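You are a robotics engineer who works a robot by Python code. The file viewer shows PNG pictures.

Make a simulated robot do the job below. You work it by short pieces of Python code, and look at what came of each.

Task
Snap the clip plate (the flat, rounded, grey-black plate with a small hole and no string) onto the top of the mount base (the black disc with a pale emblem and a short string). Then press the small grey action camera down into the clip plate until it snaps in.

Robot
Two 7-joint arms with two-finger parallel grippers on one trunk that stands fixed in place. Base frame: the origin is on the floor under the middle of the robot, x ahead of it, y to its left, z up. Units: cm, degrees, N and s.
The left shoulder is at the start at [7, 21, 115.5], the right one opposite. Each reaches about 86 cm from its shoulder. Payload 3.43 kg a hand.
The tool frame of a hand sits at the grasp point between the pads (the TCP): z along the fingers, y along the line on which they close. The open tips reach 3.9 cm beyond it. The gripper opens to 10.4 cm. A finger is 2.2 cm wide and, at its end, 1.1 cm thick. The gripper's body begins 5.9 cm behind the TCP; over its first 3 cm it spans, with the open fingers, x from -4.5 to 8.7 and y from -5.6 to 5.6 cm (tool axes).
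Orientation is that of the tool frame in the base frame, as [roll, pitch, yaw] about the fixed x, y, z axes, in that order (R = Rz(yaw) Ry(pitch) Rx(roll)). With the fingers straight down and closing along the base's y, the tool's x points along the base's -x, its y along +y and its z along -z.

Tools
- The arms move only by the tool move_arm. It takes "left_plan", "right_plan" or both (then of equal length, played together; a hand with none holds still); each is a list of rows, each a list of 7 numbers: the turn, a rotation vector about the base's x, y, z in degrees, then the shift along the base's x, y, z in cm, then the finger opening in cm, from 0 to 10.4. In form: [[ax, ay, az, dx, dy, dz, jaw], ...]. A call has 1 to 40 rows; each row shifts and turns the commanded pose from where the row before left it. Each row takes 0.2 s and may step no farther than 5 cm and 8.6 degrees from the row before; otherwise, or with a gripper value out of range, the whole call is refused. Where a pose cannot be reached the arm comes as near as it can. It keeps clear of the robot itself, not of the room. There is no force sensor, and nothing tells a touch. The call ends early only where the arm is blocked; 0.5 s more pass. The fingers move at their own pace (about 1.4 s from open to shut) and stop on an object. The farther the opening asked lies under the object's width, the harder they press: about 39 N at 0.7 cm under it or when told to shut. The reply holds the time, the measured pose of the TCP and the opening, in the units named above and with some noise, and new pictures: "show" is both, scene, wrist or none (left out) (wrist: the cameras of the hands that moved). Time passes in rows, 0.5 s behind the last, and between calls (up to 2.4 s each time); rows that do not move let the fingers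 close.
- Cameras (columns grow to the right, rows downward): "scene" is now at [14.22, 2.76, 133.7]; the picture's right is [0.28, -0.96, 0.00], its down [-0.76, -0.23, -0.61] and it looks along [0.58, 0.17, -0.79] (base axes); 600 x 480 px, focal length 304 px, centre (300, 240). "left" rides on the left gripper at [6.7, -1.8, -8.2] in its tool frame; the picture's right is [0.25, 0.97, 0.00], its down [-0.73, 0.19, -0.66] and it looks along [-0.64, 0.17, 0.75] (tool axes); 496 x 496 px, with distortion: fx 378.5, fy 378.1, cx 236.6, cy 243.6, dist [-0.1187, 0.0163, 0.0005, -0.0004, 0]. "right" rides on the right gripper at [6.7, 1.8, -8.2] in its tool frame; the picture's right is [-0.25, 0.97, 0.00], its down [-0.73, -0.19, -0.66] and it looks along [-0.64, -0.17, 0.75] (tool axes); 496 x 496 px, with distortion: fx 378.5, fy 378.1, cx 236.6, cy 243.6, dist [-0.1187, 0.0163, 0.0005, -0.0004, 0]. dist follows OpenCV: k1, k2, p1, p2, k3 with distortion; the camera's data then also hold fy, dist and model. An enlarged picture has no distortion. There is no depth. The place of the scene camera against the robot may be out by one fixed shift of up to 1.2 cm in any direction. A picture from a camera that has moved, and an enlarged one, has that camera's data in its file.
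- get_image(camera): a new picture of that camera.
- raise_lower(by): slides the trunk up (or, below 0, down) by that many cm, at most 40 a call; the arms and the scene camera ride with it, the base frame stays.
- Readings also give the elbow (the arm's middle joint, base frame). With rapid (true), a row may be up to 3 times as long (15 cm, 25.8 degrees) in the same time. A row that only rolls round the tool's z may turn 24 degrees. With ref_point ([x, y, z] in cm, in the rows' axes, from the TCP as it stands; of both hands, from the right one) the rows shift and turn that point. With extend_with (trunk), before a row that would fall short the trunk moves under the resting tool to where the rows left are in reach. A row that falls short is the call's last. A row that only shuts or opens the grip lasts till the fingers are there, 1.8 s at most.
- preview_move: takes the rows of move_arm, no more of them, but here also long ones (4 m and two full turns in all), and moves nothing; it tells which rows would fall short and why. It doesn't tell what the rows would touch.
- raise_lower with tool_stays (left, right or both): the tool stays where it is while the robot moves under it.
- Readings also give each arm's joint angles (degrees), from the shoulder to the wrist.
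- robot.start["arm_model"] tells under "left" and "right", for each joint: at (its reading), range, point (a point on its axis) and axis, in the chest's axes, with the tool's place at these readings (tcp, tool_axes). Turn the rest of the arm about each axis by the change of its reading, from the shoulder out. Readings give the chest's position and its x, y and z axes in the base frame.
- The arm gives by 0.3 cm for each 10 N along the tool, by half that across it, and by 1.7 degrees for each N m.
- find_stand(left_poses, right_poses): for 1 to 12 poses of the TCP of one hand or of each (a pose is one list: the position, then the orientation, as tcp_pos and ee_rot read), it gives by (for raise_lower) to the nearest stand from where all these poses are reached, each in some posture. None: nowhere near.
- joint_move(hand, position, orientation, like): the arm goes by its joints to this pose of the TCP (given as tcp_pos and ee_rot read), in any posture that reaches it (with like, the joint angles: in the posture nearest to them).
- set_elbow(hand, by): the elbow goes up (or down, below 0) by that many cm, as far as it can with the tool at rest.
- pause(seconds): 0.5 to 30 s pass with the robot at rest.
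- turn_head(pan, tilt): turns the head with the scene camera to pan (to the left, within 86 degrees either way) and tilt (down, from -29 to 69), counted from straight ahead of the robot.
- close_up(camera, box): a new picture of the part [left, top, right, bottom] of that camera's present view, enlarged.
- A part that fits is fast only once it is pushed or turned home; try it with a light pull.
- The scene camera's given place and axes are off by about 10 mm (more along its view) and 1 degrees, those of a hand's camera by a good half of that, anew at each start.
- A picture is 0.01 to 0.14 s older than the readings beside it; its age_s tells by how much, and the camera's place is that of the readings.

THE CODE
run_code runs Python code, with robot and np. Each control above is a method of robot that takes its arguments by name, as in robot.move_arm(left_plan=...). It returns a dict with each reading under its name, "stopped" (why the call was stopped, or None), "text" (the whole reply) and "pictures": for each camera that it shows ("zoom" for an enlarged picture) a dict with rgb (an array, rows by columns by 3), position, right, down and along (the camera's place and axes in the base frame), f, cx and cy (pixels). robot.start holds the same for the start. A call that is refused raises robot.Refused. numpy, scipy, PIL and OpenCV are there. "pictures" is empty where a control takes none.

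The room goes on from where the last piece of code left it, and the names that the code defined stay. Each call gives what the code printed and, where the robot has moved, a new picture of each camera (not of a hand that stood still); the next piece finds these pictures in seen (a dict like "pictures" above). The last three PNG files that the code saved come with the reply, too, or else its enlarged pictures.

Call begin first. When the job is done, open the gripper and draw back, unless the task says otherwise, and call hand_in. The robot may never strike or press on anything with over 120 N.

Request:
begin()

```text
The code runs in /workdir/runs/start0.
time: 0.0
left_tcp_pos: [50.97, 34.8, 103.39]
left_ee_rot: [-179.9, -0.2, 180.0]
left_finger_gap: 10.41
left_joint angles: [-37.9, 145.7, 26.0, 97.5, -56.7, 36.7, 140.3]
left_elbow: [27.81, 39.99, 137.41]
right_tcp_pos: [30.86, -1.53, 106.57]
right_ee_rot: [-180.0, 0.0, -179.9]
right_finger_gap: 10.39
right_joint angles: [133.8, 11.2, -93.8, 132.3, -61.7, 33.9, -141.6]
right_elbow: [32.74, -24.85, 139.92]
trunk travel left (down, up): [-65.0, 29.0]
chest position: [0.34, 0.16, 115.48]
chest axes: [[1.0, 0.0002, -0.0035], [-0.0002, 1.0, -0.0012], [0.0035, 0.0012, 1.0]]
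head pan, tilt: [16.5, 52.4]
at 0 s; pictures: scene, right, left
```

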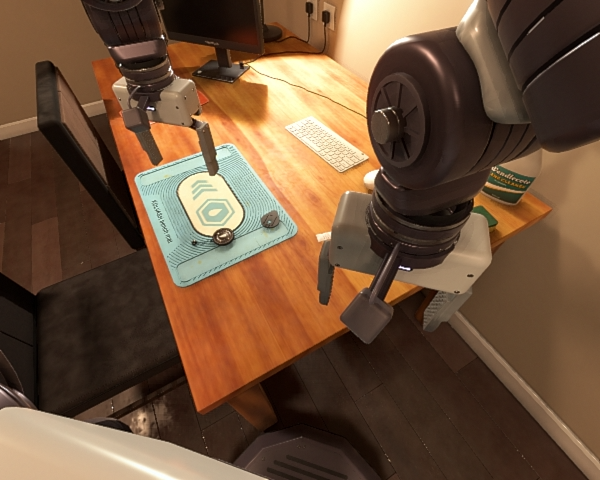

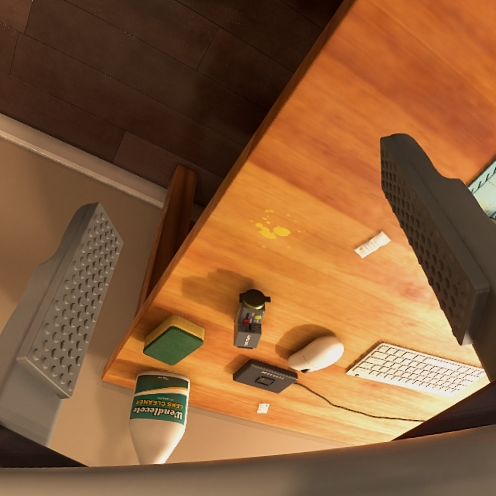

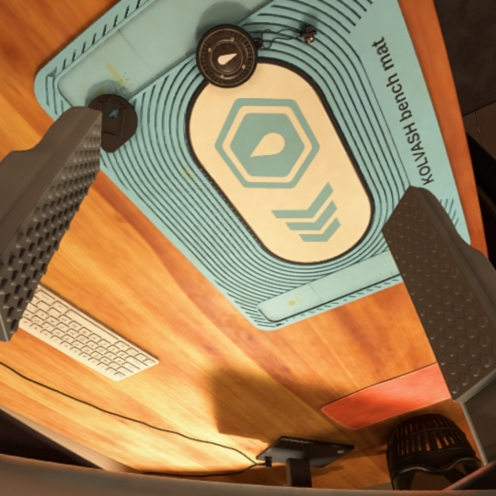

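```python
import numpy as np, cv2
from PIL import Image
print(robot.start.keys())
for k,v in robot.start['pictures'].items():
    print(k,{a:b for a,b in v.items() if a!='rgb'})
print(robot.start['arm_model'])
def save(p,name):
    Image.fromarray(p['rgb']).save(name)
r=robot.close_up(camera='scene',box=[180,190,300,270]); print(r['text']); save(r['pictures']['zoom'],'a.png')
r=robot.close_up(camera='left',box=[70,0,330,180]); save(r['pictures']['zoom'],'b.png')
r=robot.close_up(camera='right',box=[200,270,320,410]); save(r['pictures']['zoom'],'c.png')
print({a:b for a,b in r['pictures']['zoom'].items() if a!='rgb'})
```

```text
dict_keys(['stopped', 'text', 'time', 'left_tcp_pos', 'left_ee_rot', 'left_finger_gap', 'left_joint angles', 'left_elbow', 'right_tcp_pos', 'right_ee_rot', 'right_finger_gap', 'right_joint angles', 'right_elbow', 'trunk travel left (down, up)', 'chest position', 'chest axes', 'head pan, tilt', 'pictures', 'arm_model'])
scene {'position': array([ 14.22,   2.76, 133.7 ]), 'right': array([ 2.837e-01, -9.589e-01,  2.000e-04]), 'down': array([-0.762 , -0.2256, -0.607 ]), 'along': array([ 0.5821,  0.172 , -0.7947]), 'f': 304.3, 'cx': 300.0, 'cy': 240.0, 'age_s': 0.081}
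right {'position': array([ 24.22,   0.36, 114.71]), 'right': array([2.515e-01, 9.678e-01, 3.000e-04]), 'down': array([ 0.7293, -0.1897,  0.6574]), 'along': array([ 0.6362, -0.1651, -0.7536]), 'f': 378.5, 'cx': 236.6, 'cy': 243.6, 'fy': 378.1, 'dist': array([-0.1187,  0.0163,  0.0005, -0.0004,  0.    ]), 'model': 'radial', 'age_s': 0.086}
left {'position': array([ 44.37,  33.07, 111.5 ]), 'right': array([-0.2534,  0.9673, -0.0014]), 'down': array([0.7296, 0.192 , 0.6563]), 'along': array([ 0.6352,  0.1652, -0.7545]), 'f': 378.5, 'cx': 236.6, 'cy': 243.6, 'fy': 378.1, 'dist': array([-0.1187,  0.0163,  0.0005, -0.0004,  0.    ]), 'model': 'radial', 'age_s': 0.093}
{'left': {'at': [-37.89, 145.65, 26.02, 97.5, -56.67, 36.71, 140.29], 'range': [[-66.0, 170.0], [-23.0, 147.0], [-147.0, 147.0], [2.0, 144.0], [-84.0, 84.0], [-115.0, 115.0], [-172.0, 172.0]], 'point': [[6.59, 13.74, 0.06], [6.59, 20.81, 0.07], [11.97, 26.81, 7.04], [27.13, 39.72, 22.23], [46.6, 31.62, 14.32], [50.12, 34.53, 8.27], [50.15, 34.53, 2.77]], 'axis': [[0.0, -1.0, -0.0012], [0.7914, 0.0008, -0.6114], [-0.5048, -0.5634, -0.6541], [0.0372, 0.7428, -0.6685], [-0.6131, -0.5113, -0.6022], [-0.6389, 0.7693, -0.0028], [-0.0061, -0.0014, 1.0]], 'slides': [False, False, False, False, False, False, False], 'tcp': [50.24, 34.55, -11.68], 'tool_axes': [[-1.0, -0.0001, -0.0061], [-0.0001, 1.0, 0.0014], [0.0061, 0.0014, -1.0]]}, 'right': {'at': [133.84, 11.23, -93.75, 132.33, -61.71, 33.91, -141.6], 'range': [[-66.0, 170.0], [-23.0, 147.0], [-147.0, 147.0], [2.0, 144.0], [-84.0, 84.0], [-115.0, 115.0], [-172.0, 172.0]], 'point': [[6.59, -14.03, 0.03], [6.59, -21.09, 0.02], [14.1, -23.18, 7.28], [32.19, -25.07, 24.5], [26.61, -4.43, 17.44], [29.96, -1.79, 11.18], [30.0, -1.77, 5.68]], 'axis': [[0.0, -1.0, -0.0012], [0.6952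, 0.0009, -0.7188], [0.7051, -0.1955, 0.6816], [-0.6845, 0.0633, 0.7262], [0.6459, 0.5145, 0.564], [-0.622, 0.783, -0.002], [0.007, 0.003, -1.0]], 'slides': [False, False, False, False, False, False, False], 'tcp': [30.1, -1.73, -8.77], 'tool_axes': [[-1.0, -0.001, -0.007], [-0.001, 1.0, 0.003], [0.007, 0.003, -1.0]]}}
5.00 times; it has an f, cx and cy of its own
{'position': array([ 24.22,   0.36, 114.71]), 'right': array([2.515e-01, 9.678e-01, 3.000e-04]), 'down': array([ 0.7293, -0.1897,  0.6574]), 'along': array([ 0.6362, -0.1651, -0.7536]), 'f': 1294.6, 'cx': 164.8, 'cy': -90.6, 'age_s': 0.086}
at 0 s; pictures: a.png, b.png, c.png
```

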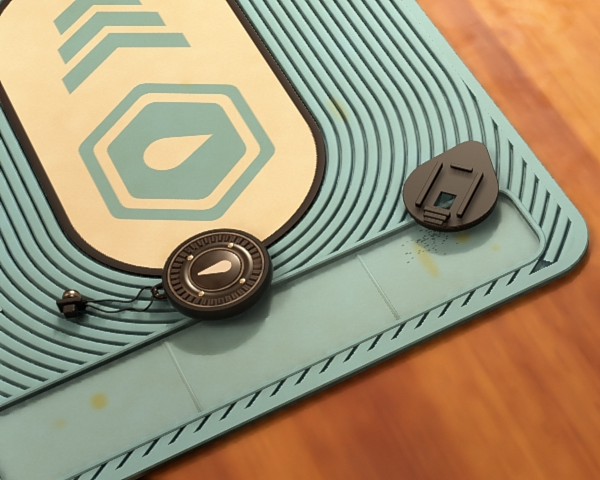

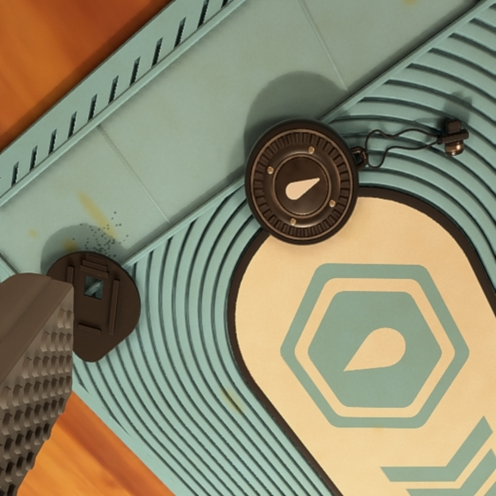

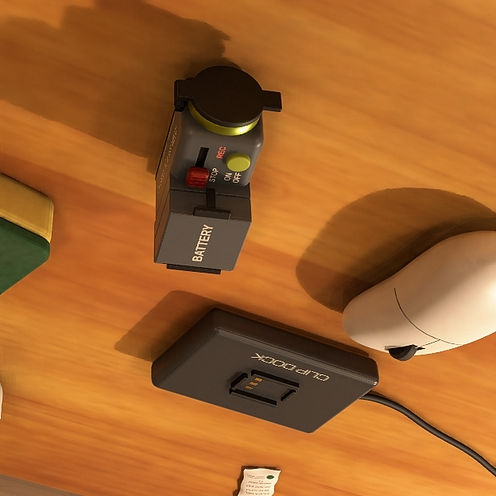

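```python
from scipy.spatial.transform import Rotation as Rot
np.set_printoptions(precision=2,suppress=True)
def ray(p,u,v):
    if 'dist' in p and p.get('dist') is not None:
        K=np.array([[p['f'],0,p['cx']],[0,p.get('fy',p['f']),p['cy']],[0,0,1]])
        x,y=cv2.undistortPointsIter(np.array([[[u,v]]],float),K,np.array(p['dist']),None,None,(3,100,1e-9))[0,0]
    else:
        x=(u-p['cx'])/p['f'];y=(v-p['cy'])/p['f']
    d=np.array(p['along'])+x*np.array(p['right'])+y*np.array(p['down'])
    return np.array(p['position'],float),d/np.linalg.norm(d)
def onz(p,u,v,z):
    o,d=ray(p,u,v); return o+d*(z-o[2])/d[2]
def tri(*obs):
    A=np.zeros((3,3));b=np.zeros(3);rs=[]
    for p,u,v in obs:
        o,d=ray(p,u,v);M=np.eye(3)-np.outer(d,d);A+=M;b+=M@o;rs.append((o,M))
    X=np.linalg.solve(A,b)
    return X,[round(float(np.linalg.norm(M@(X-o))),2) for o,M in rs]
def proj(p,X):
    X=np.atleast_2d(np.array(X,float))-p['position']
    c=np.stack([X@p['right'],X@p['down'],X@p['along']],1)
    if 'dist' in p:
        K=np.array([[p['f'],0,p['cx']],[0,p.get('fy',p['f']),p['cy']],[0,0,1]])
        return cv2.projectPoints(c,np.zeros(3),np.zeros(3),K,np.array(p['dist']))[0][:,0]
    return c[:,:2]/c[:,2:]*p['f']+[p['cx'],p['cy']]
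S=robot.start['pictures']
print('base',tri((S['scene'],223.5,236),(S['left'],226,55)))
print('plate',tri((S['scene'],269,219.5),(S['left'],112,117)))
print('mat corner',tri((S['scene'],297,232),(S['left'],36,80)))
print('paper',tri((S['scene'],324,236),(S['right'],372,244)))
for z in (73,75,77):
    print(z,onz(S['right'],250,322,z+4), onz(S['right'],265,376,z+1))
```

```text
base (array([53.58, 34.33, 74.11]), [0.1, 0.1])
plate (array([61.46, 24.79, 75.23]), [0.3, 0.3])
mat corner (array([59.64, 16.9 , 74.83]), [0.1, 0.1])
paper (array([54.14,  8.63, 83.23]), [0.66, 0.66])
73 [ 72.97 -10.05  77.  ] [ 95.84 -12.07  74.  ]
75 [70.39 -9.5  79.  ] [ 92.32 -11.46  76.  ]
77 [67.8  -8.94 81.  ] [ 88.8  -10.85  78.  ]
at 0 s; pictures: none, as the robot has not moved
```

```python
state={}
def upd(r):
    for k in ('left_tcp_pos','left_ee_rot','right_tcp_pos','right_ee_rot','left_finger_gap','right_finger_gap','left_joint angles','right_joint angles'):
        if k in r: state[k]=np.array(r[k])
    return r
upd(robot.start)
cmd={h:dict(p=np.array(robot.start[h+'_tcp_pos'],float),R=Rot.from_euler('xyz',robot.start[h+'_ee_rot'],degrees=True),g=10.4) for h in('left','right')}
def Rdown(yaw=0):
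    return Rot.from_euler('z',yaw,degrees=True)*Rot.from_euler('xyz',[180,0,180],degrees=True)
def rows(h,p=None,R=None,g=None,step=3.0,ang=7.0,n=None):
    c=cmd[h]
    p=c['p'] if p is None else np.array(p,float); R=c['R'] if R is None else R; g=c['g'] if g is None else g
    dp=p-c['p']; rv=(R*c['R'].inv()).as_rotvec(degrees=True)
    if n is None: n=max(1,int(np.ceil(max(np.linalg.norm(dp)/step,np.linalg.norm(rv)/ang))))
    return [list(map(float,np.r_[rv/n,dp/n,g]))]*n,p,R,g
def show(r,h):
    print(h,'pos',r[h+'_tcp_pos'],'rot',r[h+'_ee_rot'],'gap',r[h+'_finger_gap'],'J',r[h+'_joint angles'],'stopped',r['stopped'])
def go(h,p=None,R=None,g=None,step=3.0,ang=7.0,n=None,quiet=False,**kw):
    rw,p,R,g=rows(h,p,R,g,step,ang,n)
    for i in range(0,len(rw),40):
        r=upd(robot.move_arm(**{h+'_plan':rw[i:i+40]},**kw))
        if r['stopped']: break
    cmd[h].update(p=p,R=R,g=g)
    if r['stopped']:
        print('STOPPED',r['text'])
        cmd[h].update(p=np.array(r[h+'_tcp_pos'],float),R=Rot.from_euler('xyz',r[h+'_ee_rot'],degrees=True))
    if not quiet: show(r,h)
    return r
def prev(h,p=None,R=None):
    rw,_,_,_=rows(h,p,R,None,4.5,8)
    print(robot.preview_move(**{h+'_plan':rw})['text'])
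prev('right',[57,-6,97]); prev('left',[48,25,92])
r=go('right',[57,-6,97]); print(r['text'])
r=go('left',[49,25,92])
```

```text
right hand would fall short: row 6, 7 (row 6: joint 3, 7 at its end (1 is at the shoulder); short by 1.2 cm and 0.0 degrees; another posture of the arm reaches the last pose; with extend_with the robot looks for a place from which the rows are in reach)
every row is in reach
right pos [51.74, -5.24, 98.9] rot [-180.0, -0.1, -179.9] gap 10.39 J [134.8, -1.4, -146.3, 98.3, -28.6, 37.4, -172.5] stopped None
time: 3.1
left_tcp_pos: [50.99, 34.8, 103.4]
left_ee_rot: [-179.9, -0.2, 180.0]
left_finger_gap: 10.41
left_joint angles: [-37.8, 145.6, 26.0, 97.6, -56.7, 36.7, 140.3]
left_elbow: [27.81, 39.99, 137.41]
right_tcp_pos: [51.74, -5.24, 98.9]
right_ee_rot: [-180.0, -0.1, -179.9]
right_finger_gap: 10.39
right_joint angles: [134.8, -1.4, -146.3, 98.3, -28.6, 37.4, -172.5]
right_elbow: [34.04, -18.37, 138.52]
right hand out of reach, approached as far as the arm can: row 9 (row 9: joint 3, 7 at its end (1 is at the shoulder); short by 2.8 cm and 0.0 degrees)
right joints allow a turn about the tool's z of: [360.0, 0.0]
trunk travel left (down, up): [-65.0, 29.0]
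chest position: [0.58, 0.16, 115.53]
chest axes: [[1.0, 0.0, -0.0041], [0.0, 1.0, -0.0013], [0.0041, 0.0013, 1.0]]
head pan, tilt: [16.5, 52.4]
left pos [48.67, 25.14, 91.92] rot [-179.9, -0.2, 180.0] gap 10.41 J [-56.6, 145.5, 43.0, 110.2, -56.3, 16.7, 159.4] stopped None
at 6 s; pictures: scene, right, left
```

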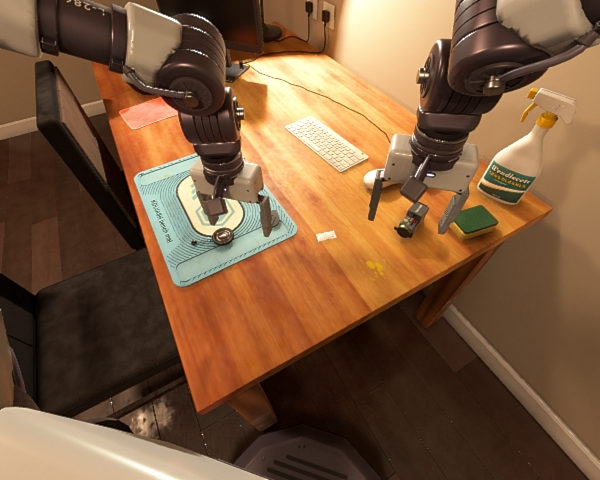

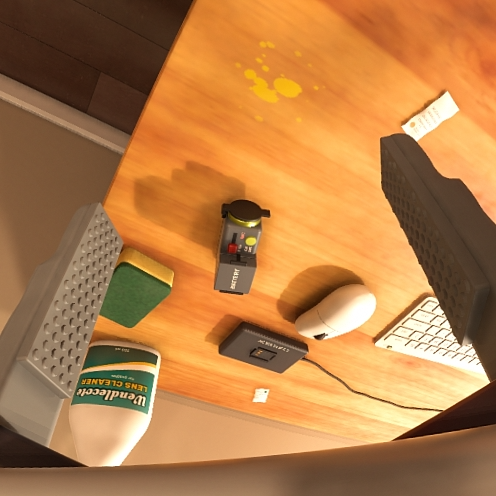

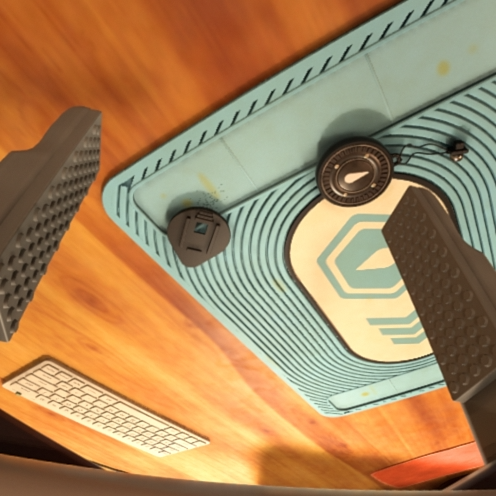

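```python
cmd['right'].update(p=np.array(state['right_tcp_pos']),R=Rdown(0))
V1=dict(seen)
def zoom(cam,u,v,half,name):
    r=robot.close_up(camera=cam,box=[int(u-half),int(v-half),int(u+half),int(v+half)]); p=r['pictures']['zoom']
    im=Image.fromarray(p['rgb']); im.save(name); return p
z1=zoom('left',198,237,42,'a.png')
z2=zoom('left',357,170,48,'b.png')
z3=zoom('right',240,248,55,'c.png')
print(z1['rgb'].shape,z1['f'])
```

```text
(496, 496, 3) 2217.9
at 6 s; pictures: a.png, b.png, c.png
```

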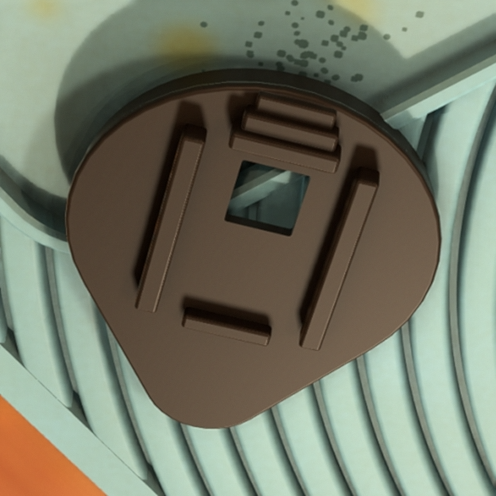

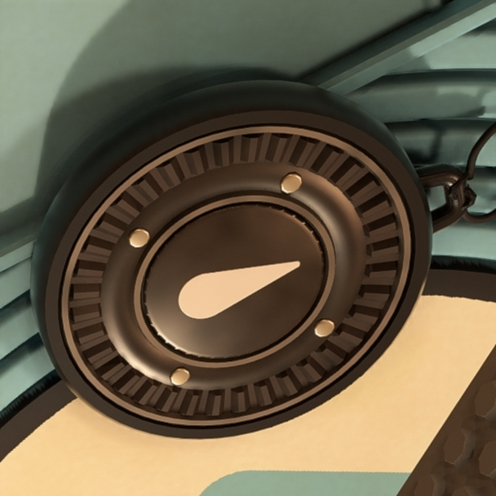

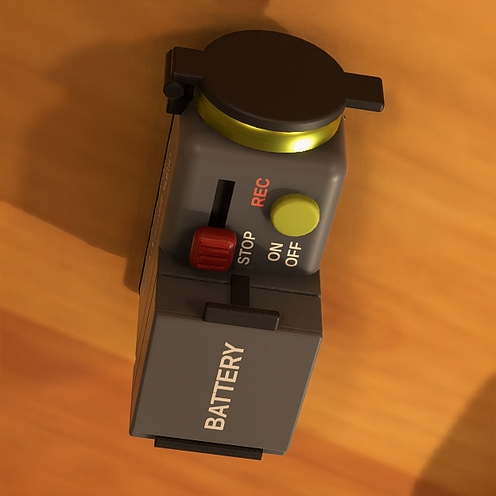

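```python
AM=robot.start['arm_model']
chest=dict(p=np.array(robot.start['chest position']),A=np.array(robot.start['chest axes']).T)
def fk(h,q,full=False):
    m=AM[h]; R=np.eye(3); t=np.zeros(3); pts=[]
    for i in range(7):
        a=np.array(m['axis'][i]);a=a/np.linalg.norm(a);p=np.array(m['point'][i])
        Ri=Rot.from_rotvec(a*np.radians(q[i]-m['at'][i])).as_matrix()
        pts.append(chest['p']+chest['A']@(R@p+t))
        t=R@(p-Ri@p)+t; R=R@Ri
    P=chest['p']+chest['A']@(R@np.array(m['tcp'])+t); Rt=chest['A']@R@np.array(m['tool_axes']).T
    return (P,Rt,np.array(pts)) if full else (P,Rt)
for h in('left','right'):
    print(fk(h,state[h+'_joint angles'])[0],state[h+'_tcp_pos'])
from scipy.optimize import least_squares
def iks(h,p,R,n=40,seed=0,dz=0):
    rng=np.random.default_rng(seed); lim=np.array(AM[h]['range']); mid=lim.mean(1); half=(lim[:,1]-lim[:,0])/2; out=[]
    p=np.array(p,float)-[0,0,dz]
    def f(q,w):
        P,Rt=fk(h,q); return np.r_[P-p,Rot.from_matrix(Rt@R.as_matrix().T).as_rotvec()*30,w*((q-mid)/half)**3]
    for k in range(n):
        s=least_squares(f,rng.uniform(lim[:,0],lim[:,1]),bounds=(lim[:,0],lim[:,1]),args=(0.3,),max_nfev=60)
        if np.linalg.norm(s.fun[:6])<0.2 and not any(np.abs(s.x-o).max()<15 for o in out): out.append(s.x)
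    for q in out:
        print(np.round(q),'margin',np.round(np.min(half-np.abs(q-mid))),'elbow',fk(h,q,True)[2][3])
    return out
print('L plate'); iks('left',[61,25,80],Rdown(0),n=15)
print('L plate180'); iks('left',[61,25,80],Rdown(180),n=15)
print('R cam'); iks('right',[70,-10,82],Rdown(0),n=15)
print('R base'); iks('right',[54,34,82],Rdown(0),n=15)
print('plate hole',tri((S['scene'],269,230.2*0+190+200/5),(z1,266,198)))
print('emblem',tri((S['left'],226,58),(z2,240,290)))
print('cam btn',tri((S['right'],257.5,317.5),(z3,295,213)), tri((V1['scene'],407,222),(z3,295,213)))
```

```text
[48.23 25.01 92.25] [48.67 25.14 91.92]
[51.35 -5.19 99.29] [51.75 -5.25 98.92]
L plate
[  91.   23. -116.   59.  -68.   14.  128.] margin 16.0 elbow [ 40.62  32.58 114.72]
[  92.  -15.  119.   60.   66.   15. -139.] margin 8.0 elbow [ 42.    14.64 115.29]
L plate180
[  92.   23. -120.   60.  -66.   16.  -50.] margin 18.0 elbow [ 40.68  32.42 115.34]
[  43.   -1.   19.   70.  -34. -115. -162.] margin 0.0 elbow [33.41 21.1  91.64]
[ 94. -14. 125.  62.  61.  19.  38.] margin 9.0 elbow [ 42.06  15.02 116.41]
R cam
[ 69.  -8.  -3.  20.  -6. -89.  15.] margin 15.0 elbow [ 40.71 -15.54 105.47]
R base
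plate hole (array([61.8 , 25.21, 72.84]), [1.76, 1.76])
emblem (array([52.63, 34.32, 78.41]), [0.06, 0.06])
cam btn (array([67.04, -7.7 , 81.  ]), [0.04, 0.04]) (array([ 82.73, -11.23,  62.14]), [0.33, 0.33])
at 6 s; pictures: none, as the robot has not moved
```

```python
def go(h,p=None,R=None,g=None,step=3.0,ang=7.0,n=None,quiet=False,**kw):
    rw,p,R,g=rows(h,p,R,g,step,ang,n); short=False
    for i in range(0,len(rw),40):
        r=upd(robot.move_arm(**{h+'_plan':rw[i:i+40]},**kw))
        short='out of reach' in r['text'] or 'short' in r['text']
        if r['stopped'] or short: break
    cmd[h].update(p=p,R=R,g=g)
    if r['stopped'] or short:
        print('STOPPED/SHORT',r['stopped'],[l for l in r['text'].split('\n') if 'reach' in l or 'block' in l or 'short' in l])
        cmd[h].update(p=np.array(r[h+'_tcp_pos'],float),R=Rot.from_euler('xyz',r[h+'_ee_rot'],degrees=True))
    if not quiet: show(r,h)
    return r
def jm(h,p,R,like=None):
    kw={} if like is None else dict(like=[float(x) for x in like])
    r=upd(robot.joint_move(hand=h,position=[float(x) for x in p],orientation=[float(x) for x in R.as_euler('xyz',degrees=True)],**kw))
    cmd[h].update(p=np.array(p,float),R=R); show(r,h); return r
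def ang(v): return np.degrees(np.arctan2(v[1],v[0]))
a=onz(z1,215,428,75);b=onz(z1,288,95,75);print('plate',a,b,ang(a-b))
a=onz(z2,299,262,75.5);b=onz(z2,180,303,75.5);print('emblem',a,b,ang(a-b))
a=onz(z3,275,160,80);b=onz(z3,210,440,80);print('cam',a,b,ang(a-b))
go('left',[50,27,104])
iks('left',[52,28,102],Rdown(0),n=15)
iks('left',[52,28,102],Rdown(90),n=15)
iks('left',[52,28,102],Rdown(-90),n=15)
```

```text
plate [67.1  25.54 75.  ] [60.4  25.36 75.  ] 1.4877273958729254
emblem [53.31 36.46 75.5 ] [54.43 35.03 75.5 ] 127.94897924856342
cam [66.38 -7.98 80.  ] [ 74.27 -11.48  80.  ] 156.06355318942207
left pos [50.03, 26.76, 104.14] rot [-179.9, -0.2, 180.0] gap 10.41 J [-44.4, 145.3, 47.5, 102.9, -69.1, 32.2, 150.4] stopped None
[ 129.   35. -130.   96.  -72.   29.  144.] margin 12.0 elbow [ 31.71  39.54 133.15]
[ 128.  -18.  127.   98.   62.   33. -165.] margin 5.0 elbow [ 35.06  12.08 135.49]
[-48. 147.  43.  97. -65.  32. 146.] margin 0.0 elbow [ 31.24  38.58 134.73]
[131. -17. 133.  98.  56.  35. -78.] margin 6.0 elbow [ 34.39  13.   136.77]
[ -48.  147.   43.   97.  -65.   32. -124.] margin 0.0 elbow [ 31.23  38.58 134.73]
[ 130.   34. -133.   96.  -69.   30. -125.] margin 14.0 elbow [ 31.53  39.2  133.74]
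[ 130.   35. -132.   96.  -70.   30.   55.] margin 14.0 elbow [ 31.59  39.32 133.54]
[-48. 147.  43.  97. -65.  32.  56.] margin 0.0 elbow [ 31.23  38.58 134.73]
[131. -16. 133.  99.  55.  35. 102.] margin 7.0 elbow [ 34.31  13.14 136.94]
at 8 s; pictures: scene, left
```

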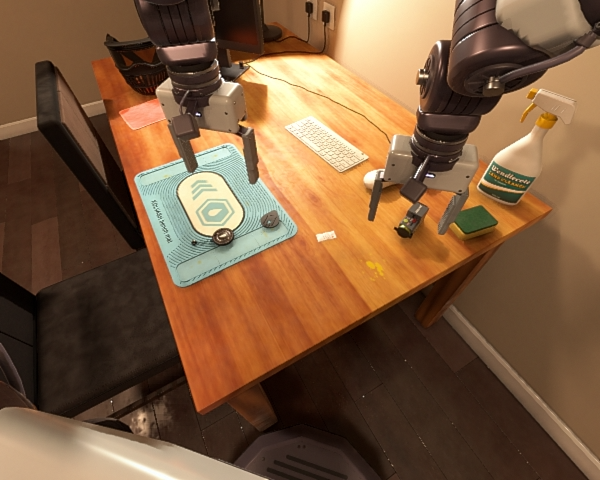

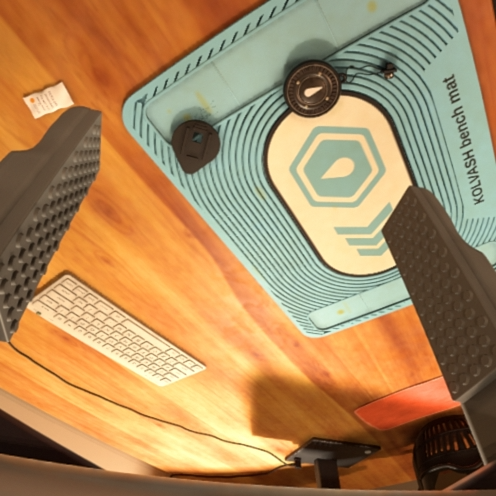

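```python
try:
    r=jm('left',[52,28,104],Rdown(0),like=[129,35,-130,96,-72,29,144]); print(r['text'])
except robot.Refused as e: print('refused',e)
```

```text
left pos [51.94, 27.81, 104.03] rot [-179.8, 0.0, 179.6] gap 10.41 J [132.0, 35.0, -129.6, 96.3, -73.7, 31.6, 143.8] stopped None
time: 13.6
left_tcp_pos: [51.94, 27.81, 104.03]
left_ee_rot: [-179.8, 0.0, 179.6]
left_finger_gap: 10.41
left_joint angles: [132.0, 35.0, -129.6, 96.3, -73.7, 31.6, 143.8]
left_elbow: [30.91, 39.56, 134.31]
right_tcp_pos: [51.75, -5.25, 98.92]
right_ee_rot: [-180.0, -0.1, -179.9]
right_finger_gap: 10.39
right_joint angles: [135.0, -1.5, -146.4, 98.2, -28.4, 37.7, -172.4]
right_elbow: [33.9, -18.15, 138.58]
trunk travel left (down, up): [-65.0, 29.0]
chest position: [0.47, 0.15, 115.43]
chest axes: [[1.0, 0.0, -0.0041], [0.0, 1.0, -0.001], [0.0041, 0.001, 1.0]]
head pan, tilt: [16.5, 52.4]
at 14 s; pictures: scene, left
```

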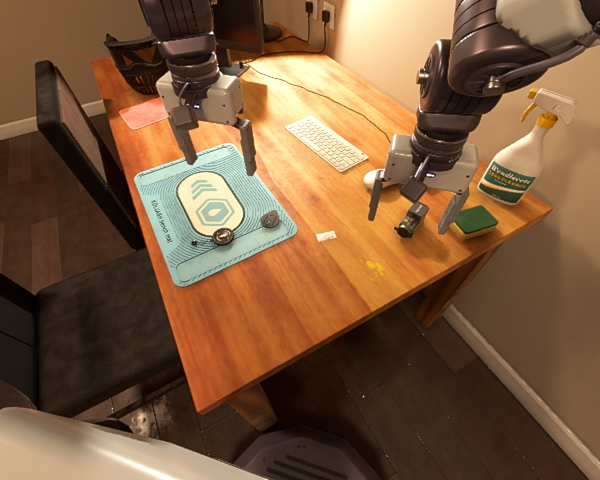

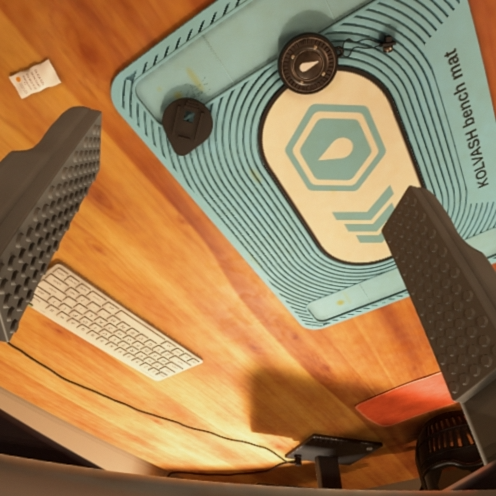

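```python
CT={'left':np.array([6.7,-1.8,-8.2]),'right':np.array([6.7,1.8,-8.2])}
AL={'left':np.array([-0.64,0.17,0.75]),'right':np.array([-0.64,-0.17,0.75])}
def aim(h,T,R,d): return np.array(T)-R.apply(d*AL[h]+CT[h])
def Rt(yaw,pitch=0,roll=0):  # pitch about tool y, roll about tool x
    return Rdown(yaw)*Rot.from_euler('y',pitch,degrees=True)*Rot.from_euler('x',roll,degrees=True)
views=[]
def snap(h):
    r=upd(robot.get_image(camera=h)); p=dict(r['pictures'][h]); 
    p['tcp']=np.array(state[h+'_tcp_pos']); p['rot']=np.array(state[h+'_ee_rot']); p['h']=h
    return p
r=robot.get_image(camera='left'); print(r.keys(), r['text'])
T=[57,30,75]
print(Rt(0,20).apply(AL['left']))
for yaw,pit,d in [(0,20,30),(-45,0,30),(-90,20,28),(-135,0,30),(-180,20,28),(-225,10,28)]:
    R=Rt(yaw,pit); p=aim('left',T,R,d); print(yaw,p)
```

```text
dict_keys(['stopped', 'text', 'taken', 'pictures']) taken
[ 0.34  0.17 -0.92]
0 [50.14 26.7  92.71]
-45 [45.83 36.51 89.3 ]
-90 [54.04 36.17 90.87]
-135 [63.51 41.17 89.3 ]
-180 [63.17 32.96 90.87]
-225 [65.33 25.85 89.55]
at 14 s; pictures: none, as the robot has not moved
```

```python
def snap(h):
    r=upd(robot.pause(seconds=0.5))
    p=dict(robot.get_image(camera=h)['pictures'][h]); 
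    p['tcp']=np.array(state[h+'_tcp_pos']); p['rot']=np.array(state[h+'_ee_rot']); p['h']=h
    return p
def zoomat(p,X,half,name=None):
    u,v=proj(p,X)[0]; u=np.clip(u,half,495-half); v=np.clip(v,half,495-half)
    z=dict(robot.close_up(camera=p['h'],box=[int(u-half),int(v-half),int(u-half)+2*half,int(v-half)+2*half])['pictures']['zoom'])
    z.update(tcp=p['tcp'],rot=p['rot'],h=p['h'])
    if name: Image.fromarray(z['rgb']).save(name)
    return z
def sheet(ps,name,cols=3):
    ims=[p['rgb'] if isinstance(p,dict) else p for p in ps]
    while len(ims)%cols: ims.append(np.zeros_like(ims[0]))
    Image.fromarray(np.vstack([np.hstack(ims[i:i+cols]) for i in range(0,len(ims),cols)])).save(name)
views=[];zp=[];zb=[]
views.append(snap('left'))
for yaw,pit,d in [(0,20,30),(-45,0,31),(-90,20,28),(-135,0,31),(-180,20,28),(-225,10,29)]:
    R=Rt(yaw,pit); p=aim('left',T,R,d)
    go('left',p,R)
    v=snap('left'); views.append(v)
    zp.append(zoomat(v,[62,25,76],55)); zb.append(zoomat(v,[53,34.3,77],55))
sheet(views[1:],'a.png'); sheet(zp,'b.png'); sheet(zb,'c.png')
```

```text
left pos [50.2, 26.55, 92.73] rot [179.9, -20.1, -179.8] gap 10.41 J [115.0, 25.8, -134.9, 83.3, -73.9, 41.5, 137.6] stopped None
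left pos [45.3, 36.66, 90.15] rot [180.0, 0.1, 135.2] gap 10.41 J [120.0, 55.6, -131.1, 109.8, -69.6, 10.0, 95.2] stopped None
left pos [54.11, 36.11, 91.05] rot [-179.8, -19.9, 89.7] gap 10.41 J [116.3, 30.8, -138.6, 91.2, -72.1, 9.9, 52.6] stopped None
left pos [64.06, 41.82, 90.12] rot [179.9, 0.0, 45.0] gap 10.41 J [101.2, 23.8, -144.8, 34.5, -65.4, 46.4, -28.7] stopped None
left pos [63.22, 33.0, 90.85] rot [-179.8, -19.9, -0.3] gap 10.41 J [110.4, 41.3, -126.0, 85.0, -54.4, 3.2, -45.7] stopped None
left pos [65.82, 25.54, 90.28] rot [-179.8, -10.1, -45.2] gap 10.41 J [106.2, 25.2, -128.4, 63.0, -56.7, 27.5, -91.9] stopped None
at 30 s; pictures: scene, left, a.png, b.png, c.png
```

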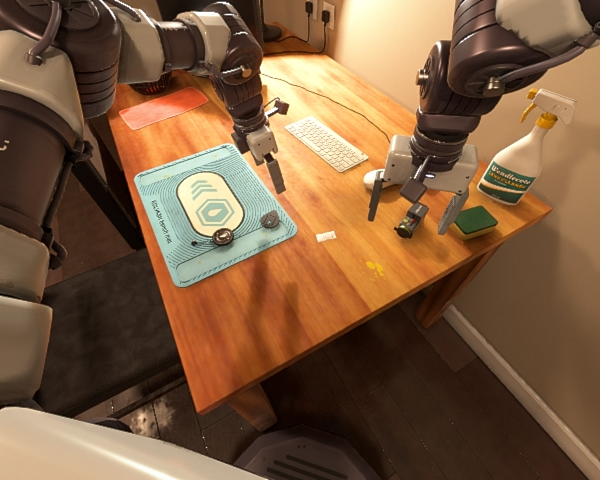

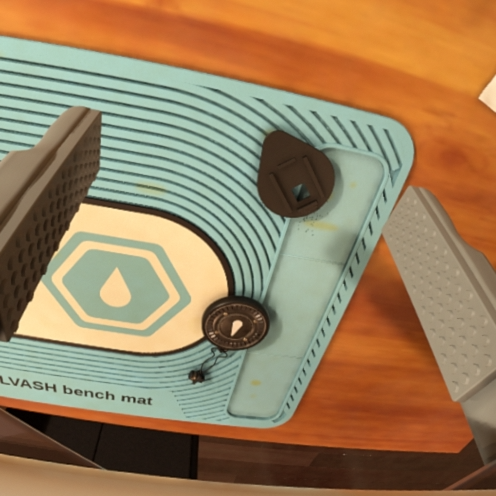

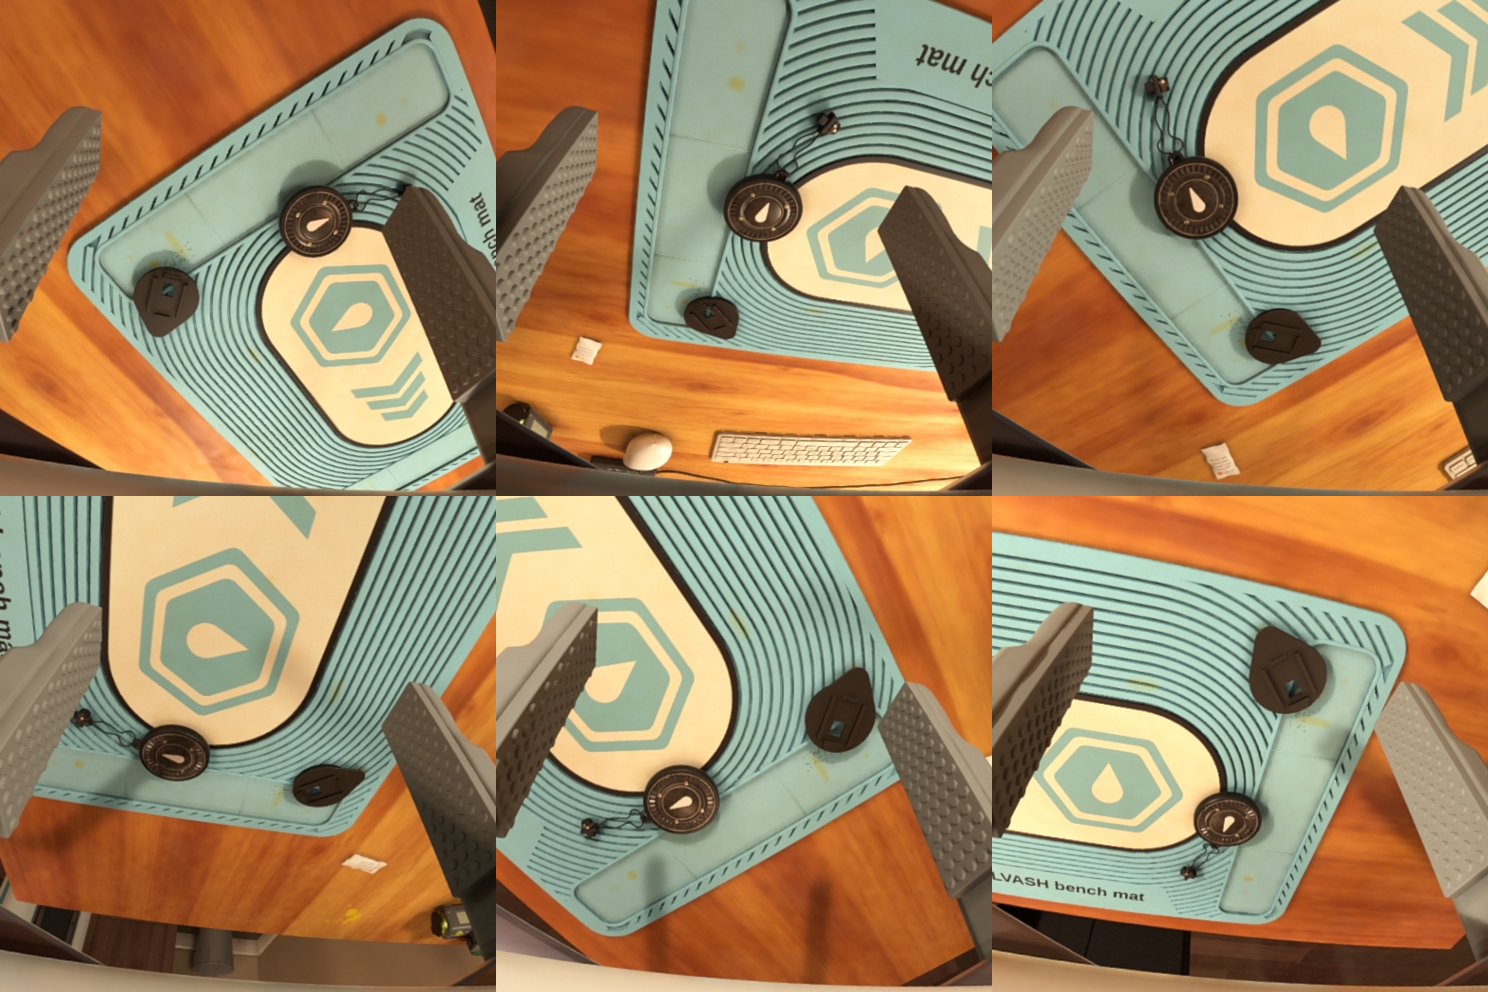

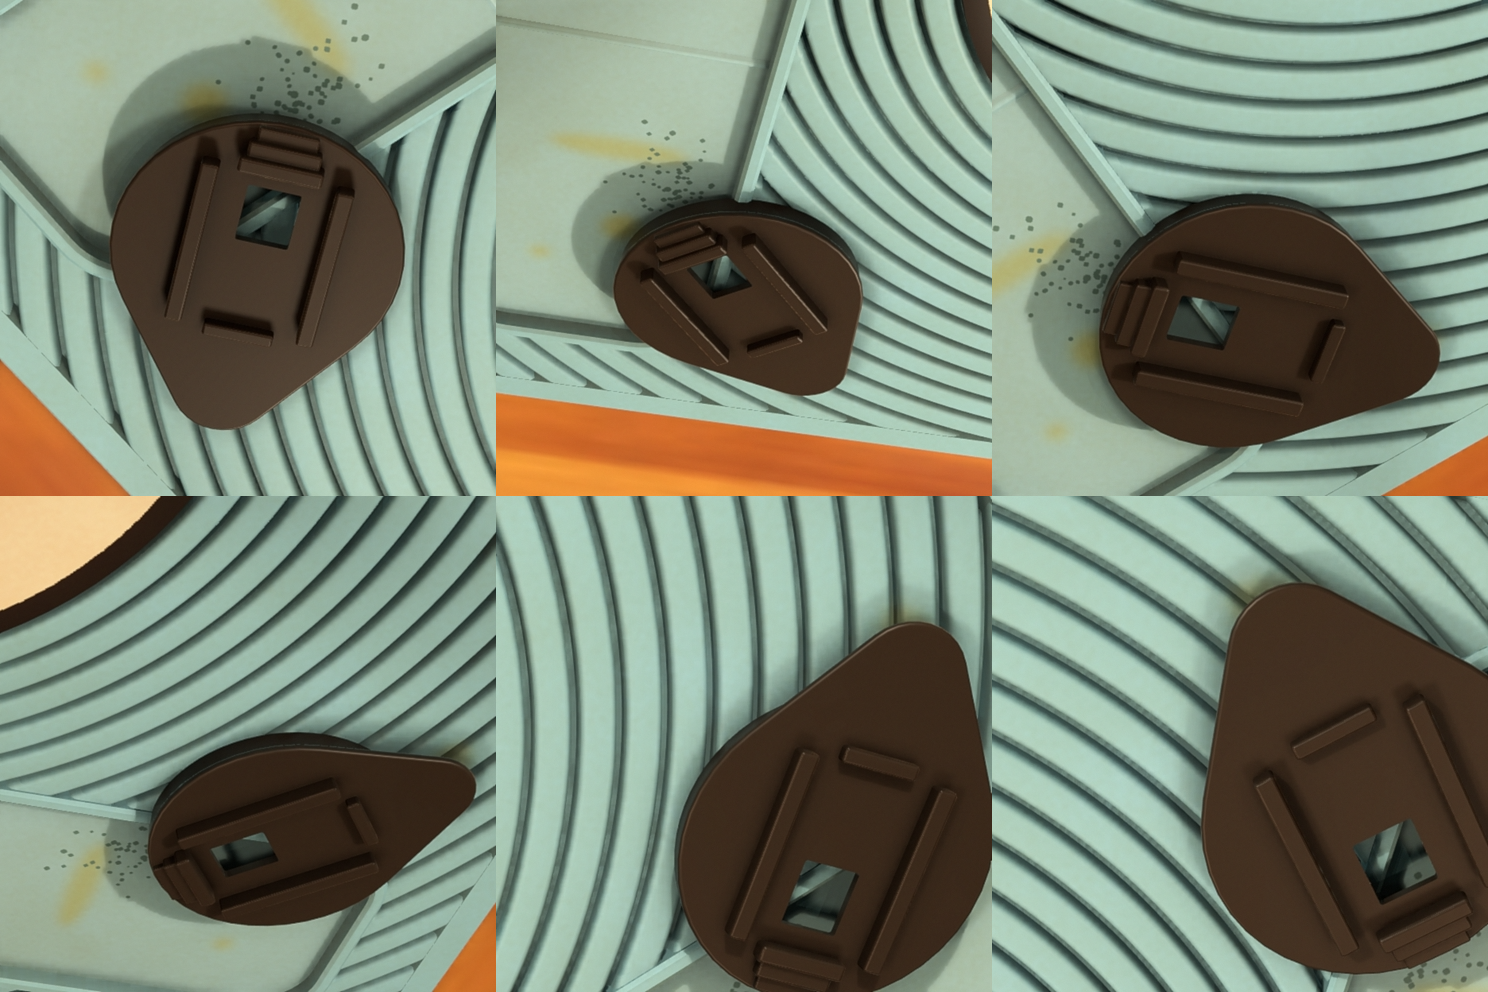

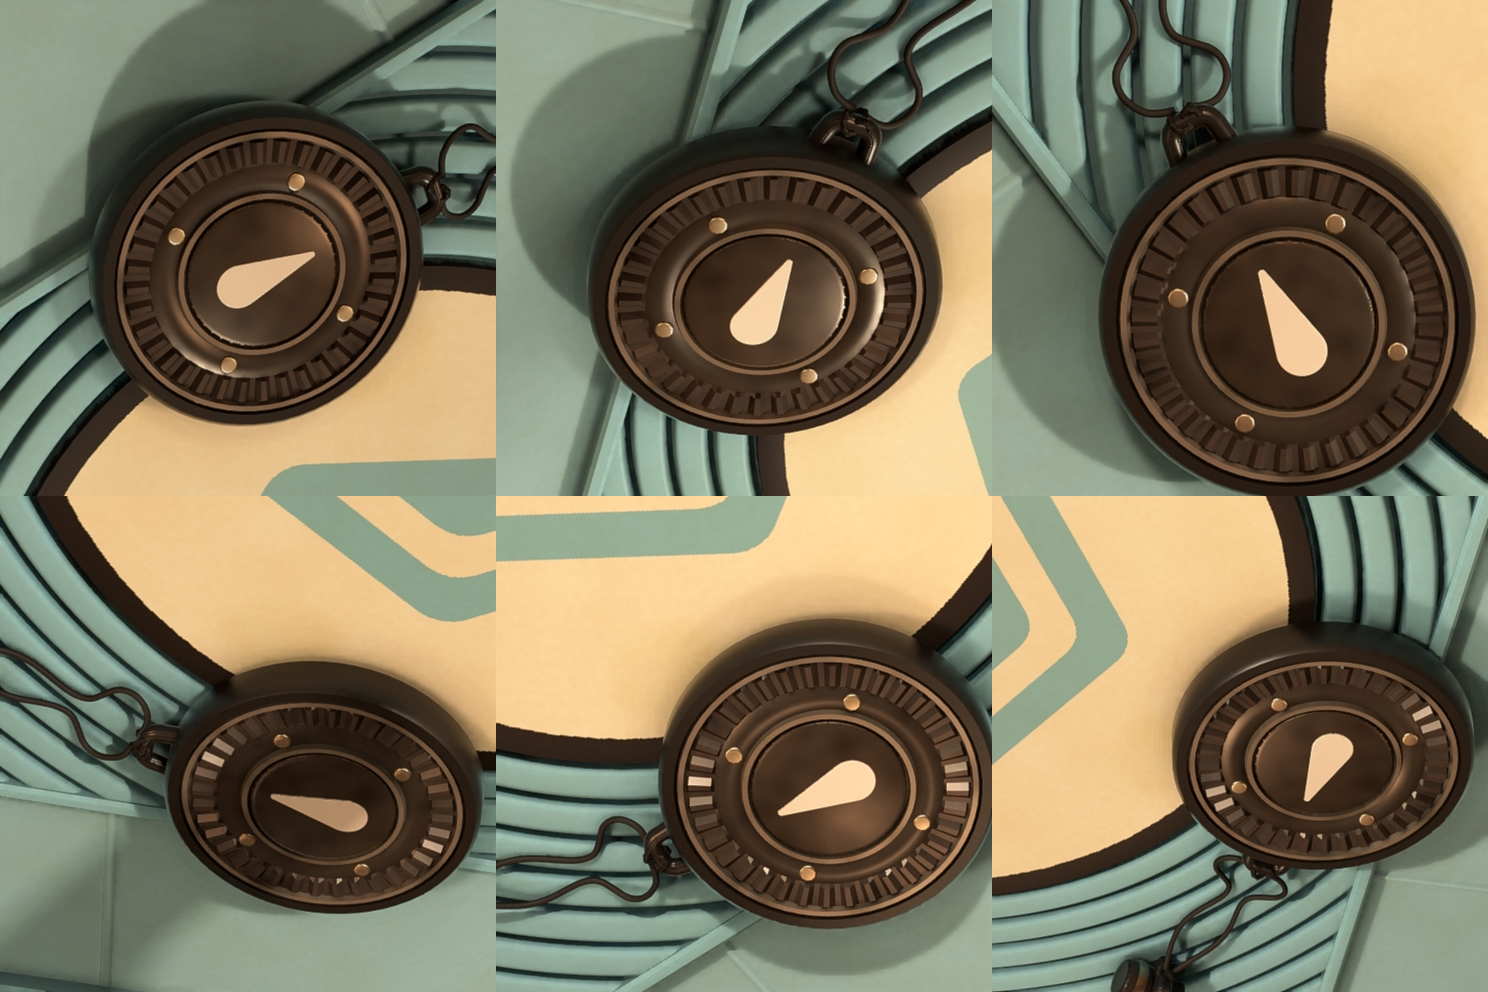

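```python
def off(i,uv): return (uv[0]-496*(i%3),uv[1]-496*(i//3))
B={'sA':[(296,182),(718,226),(1178,298),(246,840),(807,873),(1367,819)],
'sB':[(345,313),(868,276),(1336,223),(282,741),(734,755),(1239,787)],
'sC':[(229,365),(808,376),(1398,351),(402,774),(851,702),(1279,705)],
'sD':[(176,236),(664,330),(1245,423),(361,870),(921,823),(1410,739)],
'tip':[(314,254),(791,261),(1261,270),(271,796),(779,814),(1306,801)]}
P={'h1':[(246,185),(689,274),(1168,344),(222,875),(835,934),(1437,876)],
'h2':[(302,195),None,(1181,295),(210,846),(783,923),(1379,904)],
'h3':[(291,249),(751,281),(1239,303),(265,832),(807,859),(1353,846)],
'h4':[(236,239),(714,298),(1227,349),(278,861),(859,870),(1410,818)]}
tracks={}
for k,l in B.items(): tracks[k]=[(i+1,zb[i],*off(i,uv)) for i,uv in enumerate(l) if uv]
for k,l in P.items(): tracks[k]=[(i+1,zp[i],*off(i,uv)) for i,uv in enumerate(l) if uv]
for k,t in tracks.items(): print(k,tri(*[o[1:] for o in t]))
def rect(p,c,z,half,res,zaxis=None):
    n=int(2*half/res); a=(np.arange(n)-n/2+.5)*res
    X=np.stack([np.broadcast_to(c[0]-a[:,None],(n,n)),np.broadcast_to(c[1]-a[None,:],(n,n)),np.full((n,n),z)],-1).reshape(-1,3)
    d=X-p['position']; x=d@p['right']/(d@p['along']); y=d@p['down']/(d@p['along'])
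    if 'dist' in p:
        k1,k2,p1,p2,_=p['dist']; r2=np.minimum(x*x+y*y,2); f=1+k1*r2+k2*r2*r2
        x,y=x*f+2*p1*x*y+p2*(r2+2*x*x),y*f+p1*(r2+2*y*y)+2*p2*x*y
    u=(x*p['f']+p['cx']).reshape(n,n).astype('f4'); v=(y*p.get('fy',p['f'])+p['cy']).reshape(n,n).astype('f4')
    return cv2.remap(p['rgb'],u,v,cv2.INTER_CUBIC)
sheet([rect(v,[62,33],74.5,20,0.08) for v in views[1:]],'a.png')
```

```text
sA (array([51.75, 33.61, 78.17]), [0.74, 0.84, 0.47, 0.58, 0.59, 0.9])
sB (array([53.63, 35.11, 78.17]), [0.73, 0.85, 0.5, 0.62, 0.61, 0.91])
sC (array([54.9 , 33.53, 78.19]), [0.73, 0.82, 0.47, 0.62, 0.61, 0.92])
sD (array([53.02, 32.03, 78.18]), [0.74, 0.83, 0.46, 0.59, 0.6, 0.9])
tip (array([52.78, 34.26, 78.24]), [0.73, 0.85, 0.48, 0.6, 0.62, 0.91])
h1 (array([60.23, 24.07, 78.  ]), [0.71, 0.75, 0.37, 0.51, 0.61, 0.89])
h2 (array([60.22, 24.82, 78.05]), [0.86, 0.45, 0.64, 0.49, 0.74])
h3 (array([61.26, 24.92, 77.92]), [0.76, 0.75, 0.37, 0.65, 0.65, 0.93])
h4 (array([61.25, 24.05, 77.98]), [0.73, 0.75, 0.4, 0.57, 0.6, 0.93])
at 30 s; pictures: a.png
```

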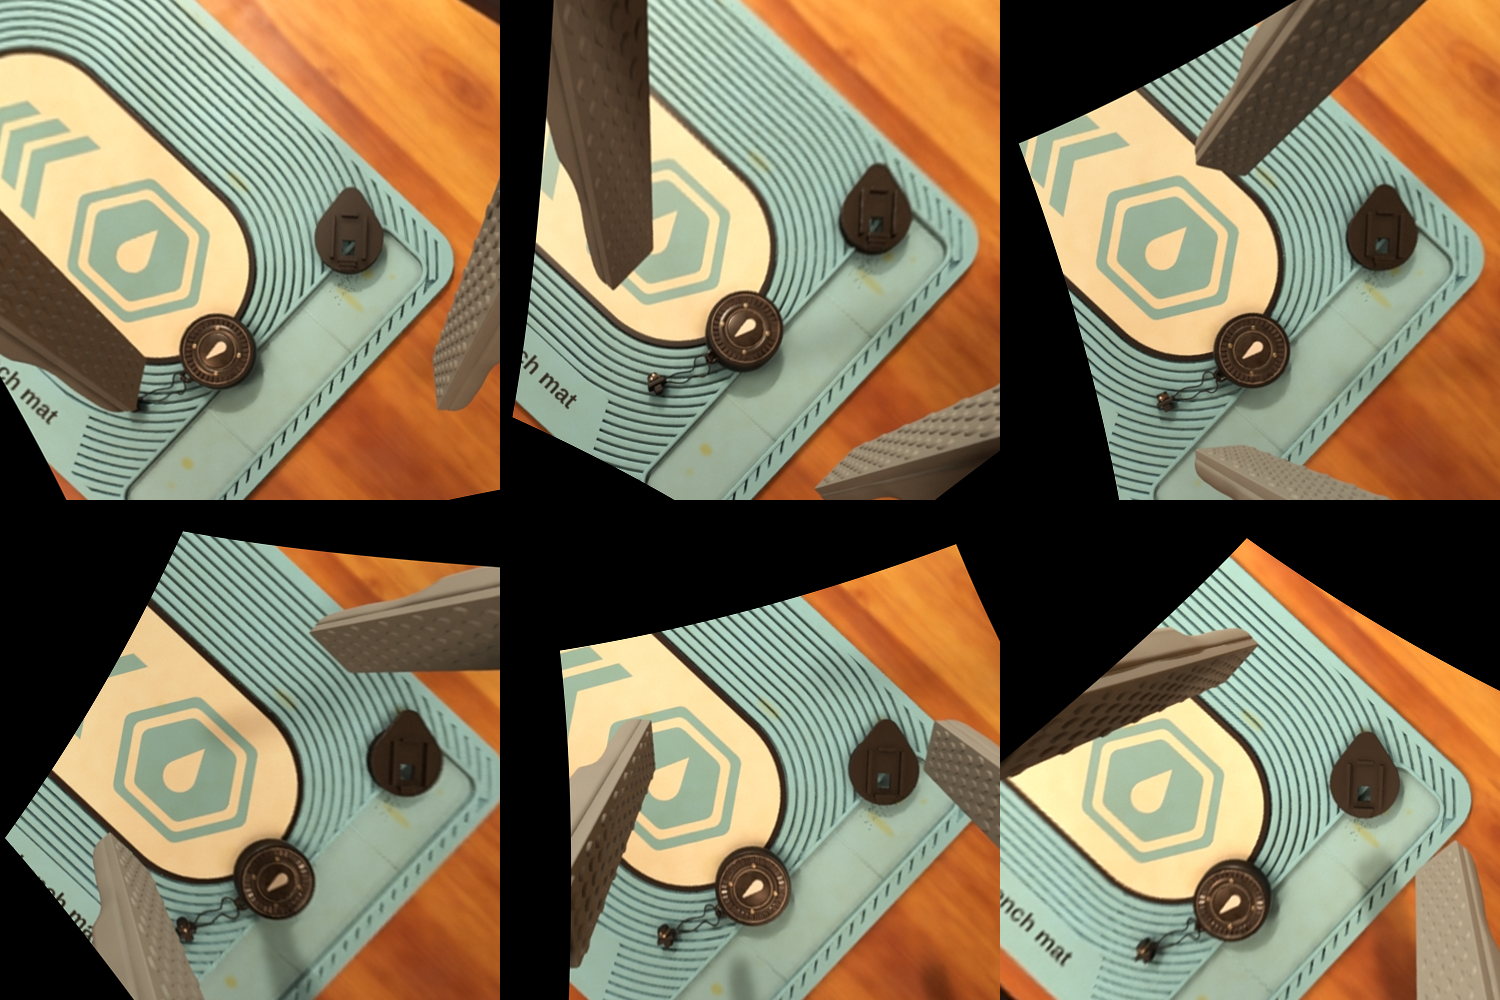

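```python
def toolR(p): return Rot.from_euler('xyz',p['rot'],degrees=True)
def corr(p,x):
    q=dict(p); M=np.array([p['right'],p['down'],p['along']]).T
    M2=M@Rot.from_rotvec(x[3:6],degrees=True).as_matrix()
    q['position']=p['position']+M@x[:3]; q['right'],q['down'],q['along']=M2.T
    return q
def ba(tracks,nv,x0=None,sig_pose=(0.03,0.06),verbose=True):
    keys=list(tracks); X0=np.array([tri(*[o[1:] for o in tracks[k]])[0] for k in keys])
    obs=[]
    for j,k in enumerate(keys):
        for i,p,u,v in tracks[k]:
            o,d=ray(p,u,v); M=np.array([p['right'],p['down'],p['along']]).T; dc=M.T@d
            obs.append((i,j,dc[:2]/dc[2],M,o,0.0012 if 'dist' in p else 0.0007))
    I=np.array([o[0] for o in obs]);J=np.array([o[1] for o in obs]);U=np.array([o[2] for o in obs]);M=np.array([o[3] for o in obs]);O=np.array([o[4] for o in obs]);W=np.array([o[5] for o in obs])
    def f(x):
        c=x[:6];e=x[6:6+6*nv].reshape(nv,6);X=x[6+6*nv:].reshape(-1,3)
        t=c+e[I]; Xc=np.einsum('nij,ni->nj',M,X[J]-O)-t[:,:3]
        Xc=Rot.from_rotvec(t[:,3:],degrees=True).inv().apply(Xc)
        return np.r_[((Xc[:,:2]/Xc[:,2:]-U)/W[:,None]).ravel(),(e[:,:3]/sig_pose[0]).ravel(),(e[:,3:]/sig_pose[1]).ravel(),c[:3]/0.6,c[3:]/0.7]
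    s=least_squares(f,np.r_[np.zeros(6) if x0 is None else x0,np.zeros(6*nv),X0.ravel()],loss='soft_l1',f_scale=1.5)
    x=s.x; cov=np.linalg.pinv(s.jac.T@s.jac)
    if verbose: print('cal',x[:6],'sd',np.sqrt(np.diag(cov))[:6],'rms',np.sqrt(np.mean(s.fun[:2*len(obs)]**2))); print(x[6:6+6*nv].reshape(nv,6))
    return x[:6],x[6:6+6*nv].reshape(nv,6),dict(zip(keys,x[6+6*nv:].reshape(-1,3)))
cal,ev,PX=ba(tracks,7)
for k,v in PX.items(): print(k,v)
sheet([rect(corr(v,cal),[62,33],77,20,0.08) for v in views[1:]],'a.png')
```

```text
cal [-0.51 -0.4   0.51  0.06 -0.57  0.4 ] sd [0.13 0.09 0.48 0.13 0.25 0.41] rms 1.0951606665817777
[[-0.   -0.    0.   -0.   -0.    0.  ]
 [ 0.03  0.   -0.01 -0.    0.06 -0.01]
 [-0.    0.01 -0.   -0.01 -0.   -0.  ]
 [-0.01  0.02 -0.   -0.03 -0.01 -0.01]
 [-0.02 -0.01  0.    0.02 -0.04 -0.01]
 [ 0.03 -0.02  0.04  0.05  0.06 -0.01]
 [-0.02  0.   -0.02 -0.01 -0.07  0.06]]
sA [51.49 33.75 77.24]
sB [53.42 35.24 77.24]
sC [54.66 33.63 77.24]
sD [52.73 32.14 77.24]
tip [52.54 34.39 77.31]
h1 [59.89 23.95 76.96]
h2 [59.91 24.84 76.91]
h3 [60.95 24.79 76.9 ]
h4 [60.92 23.91 76.94]
at 30 s; pictures: a.png
```

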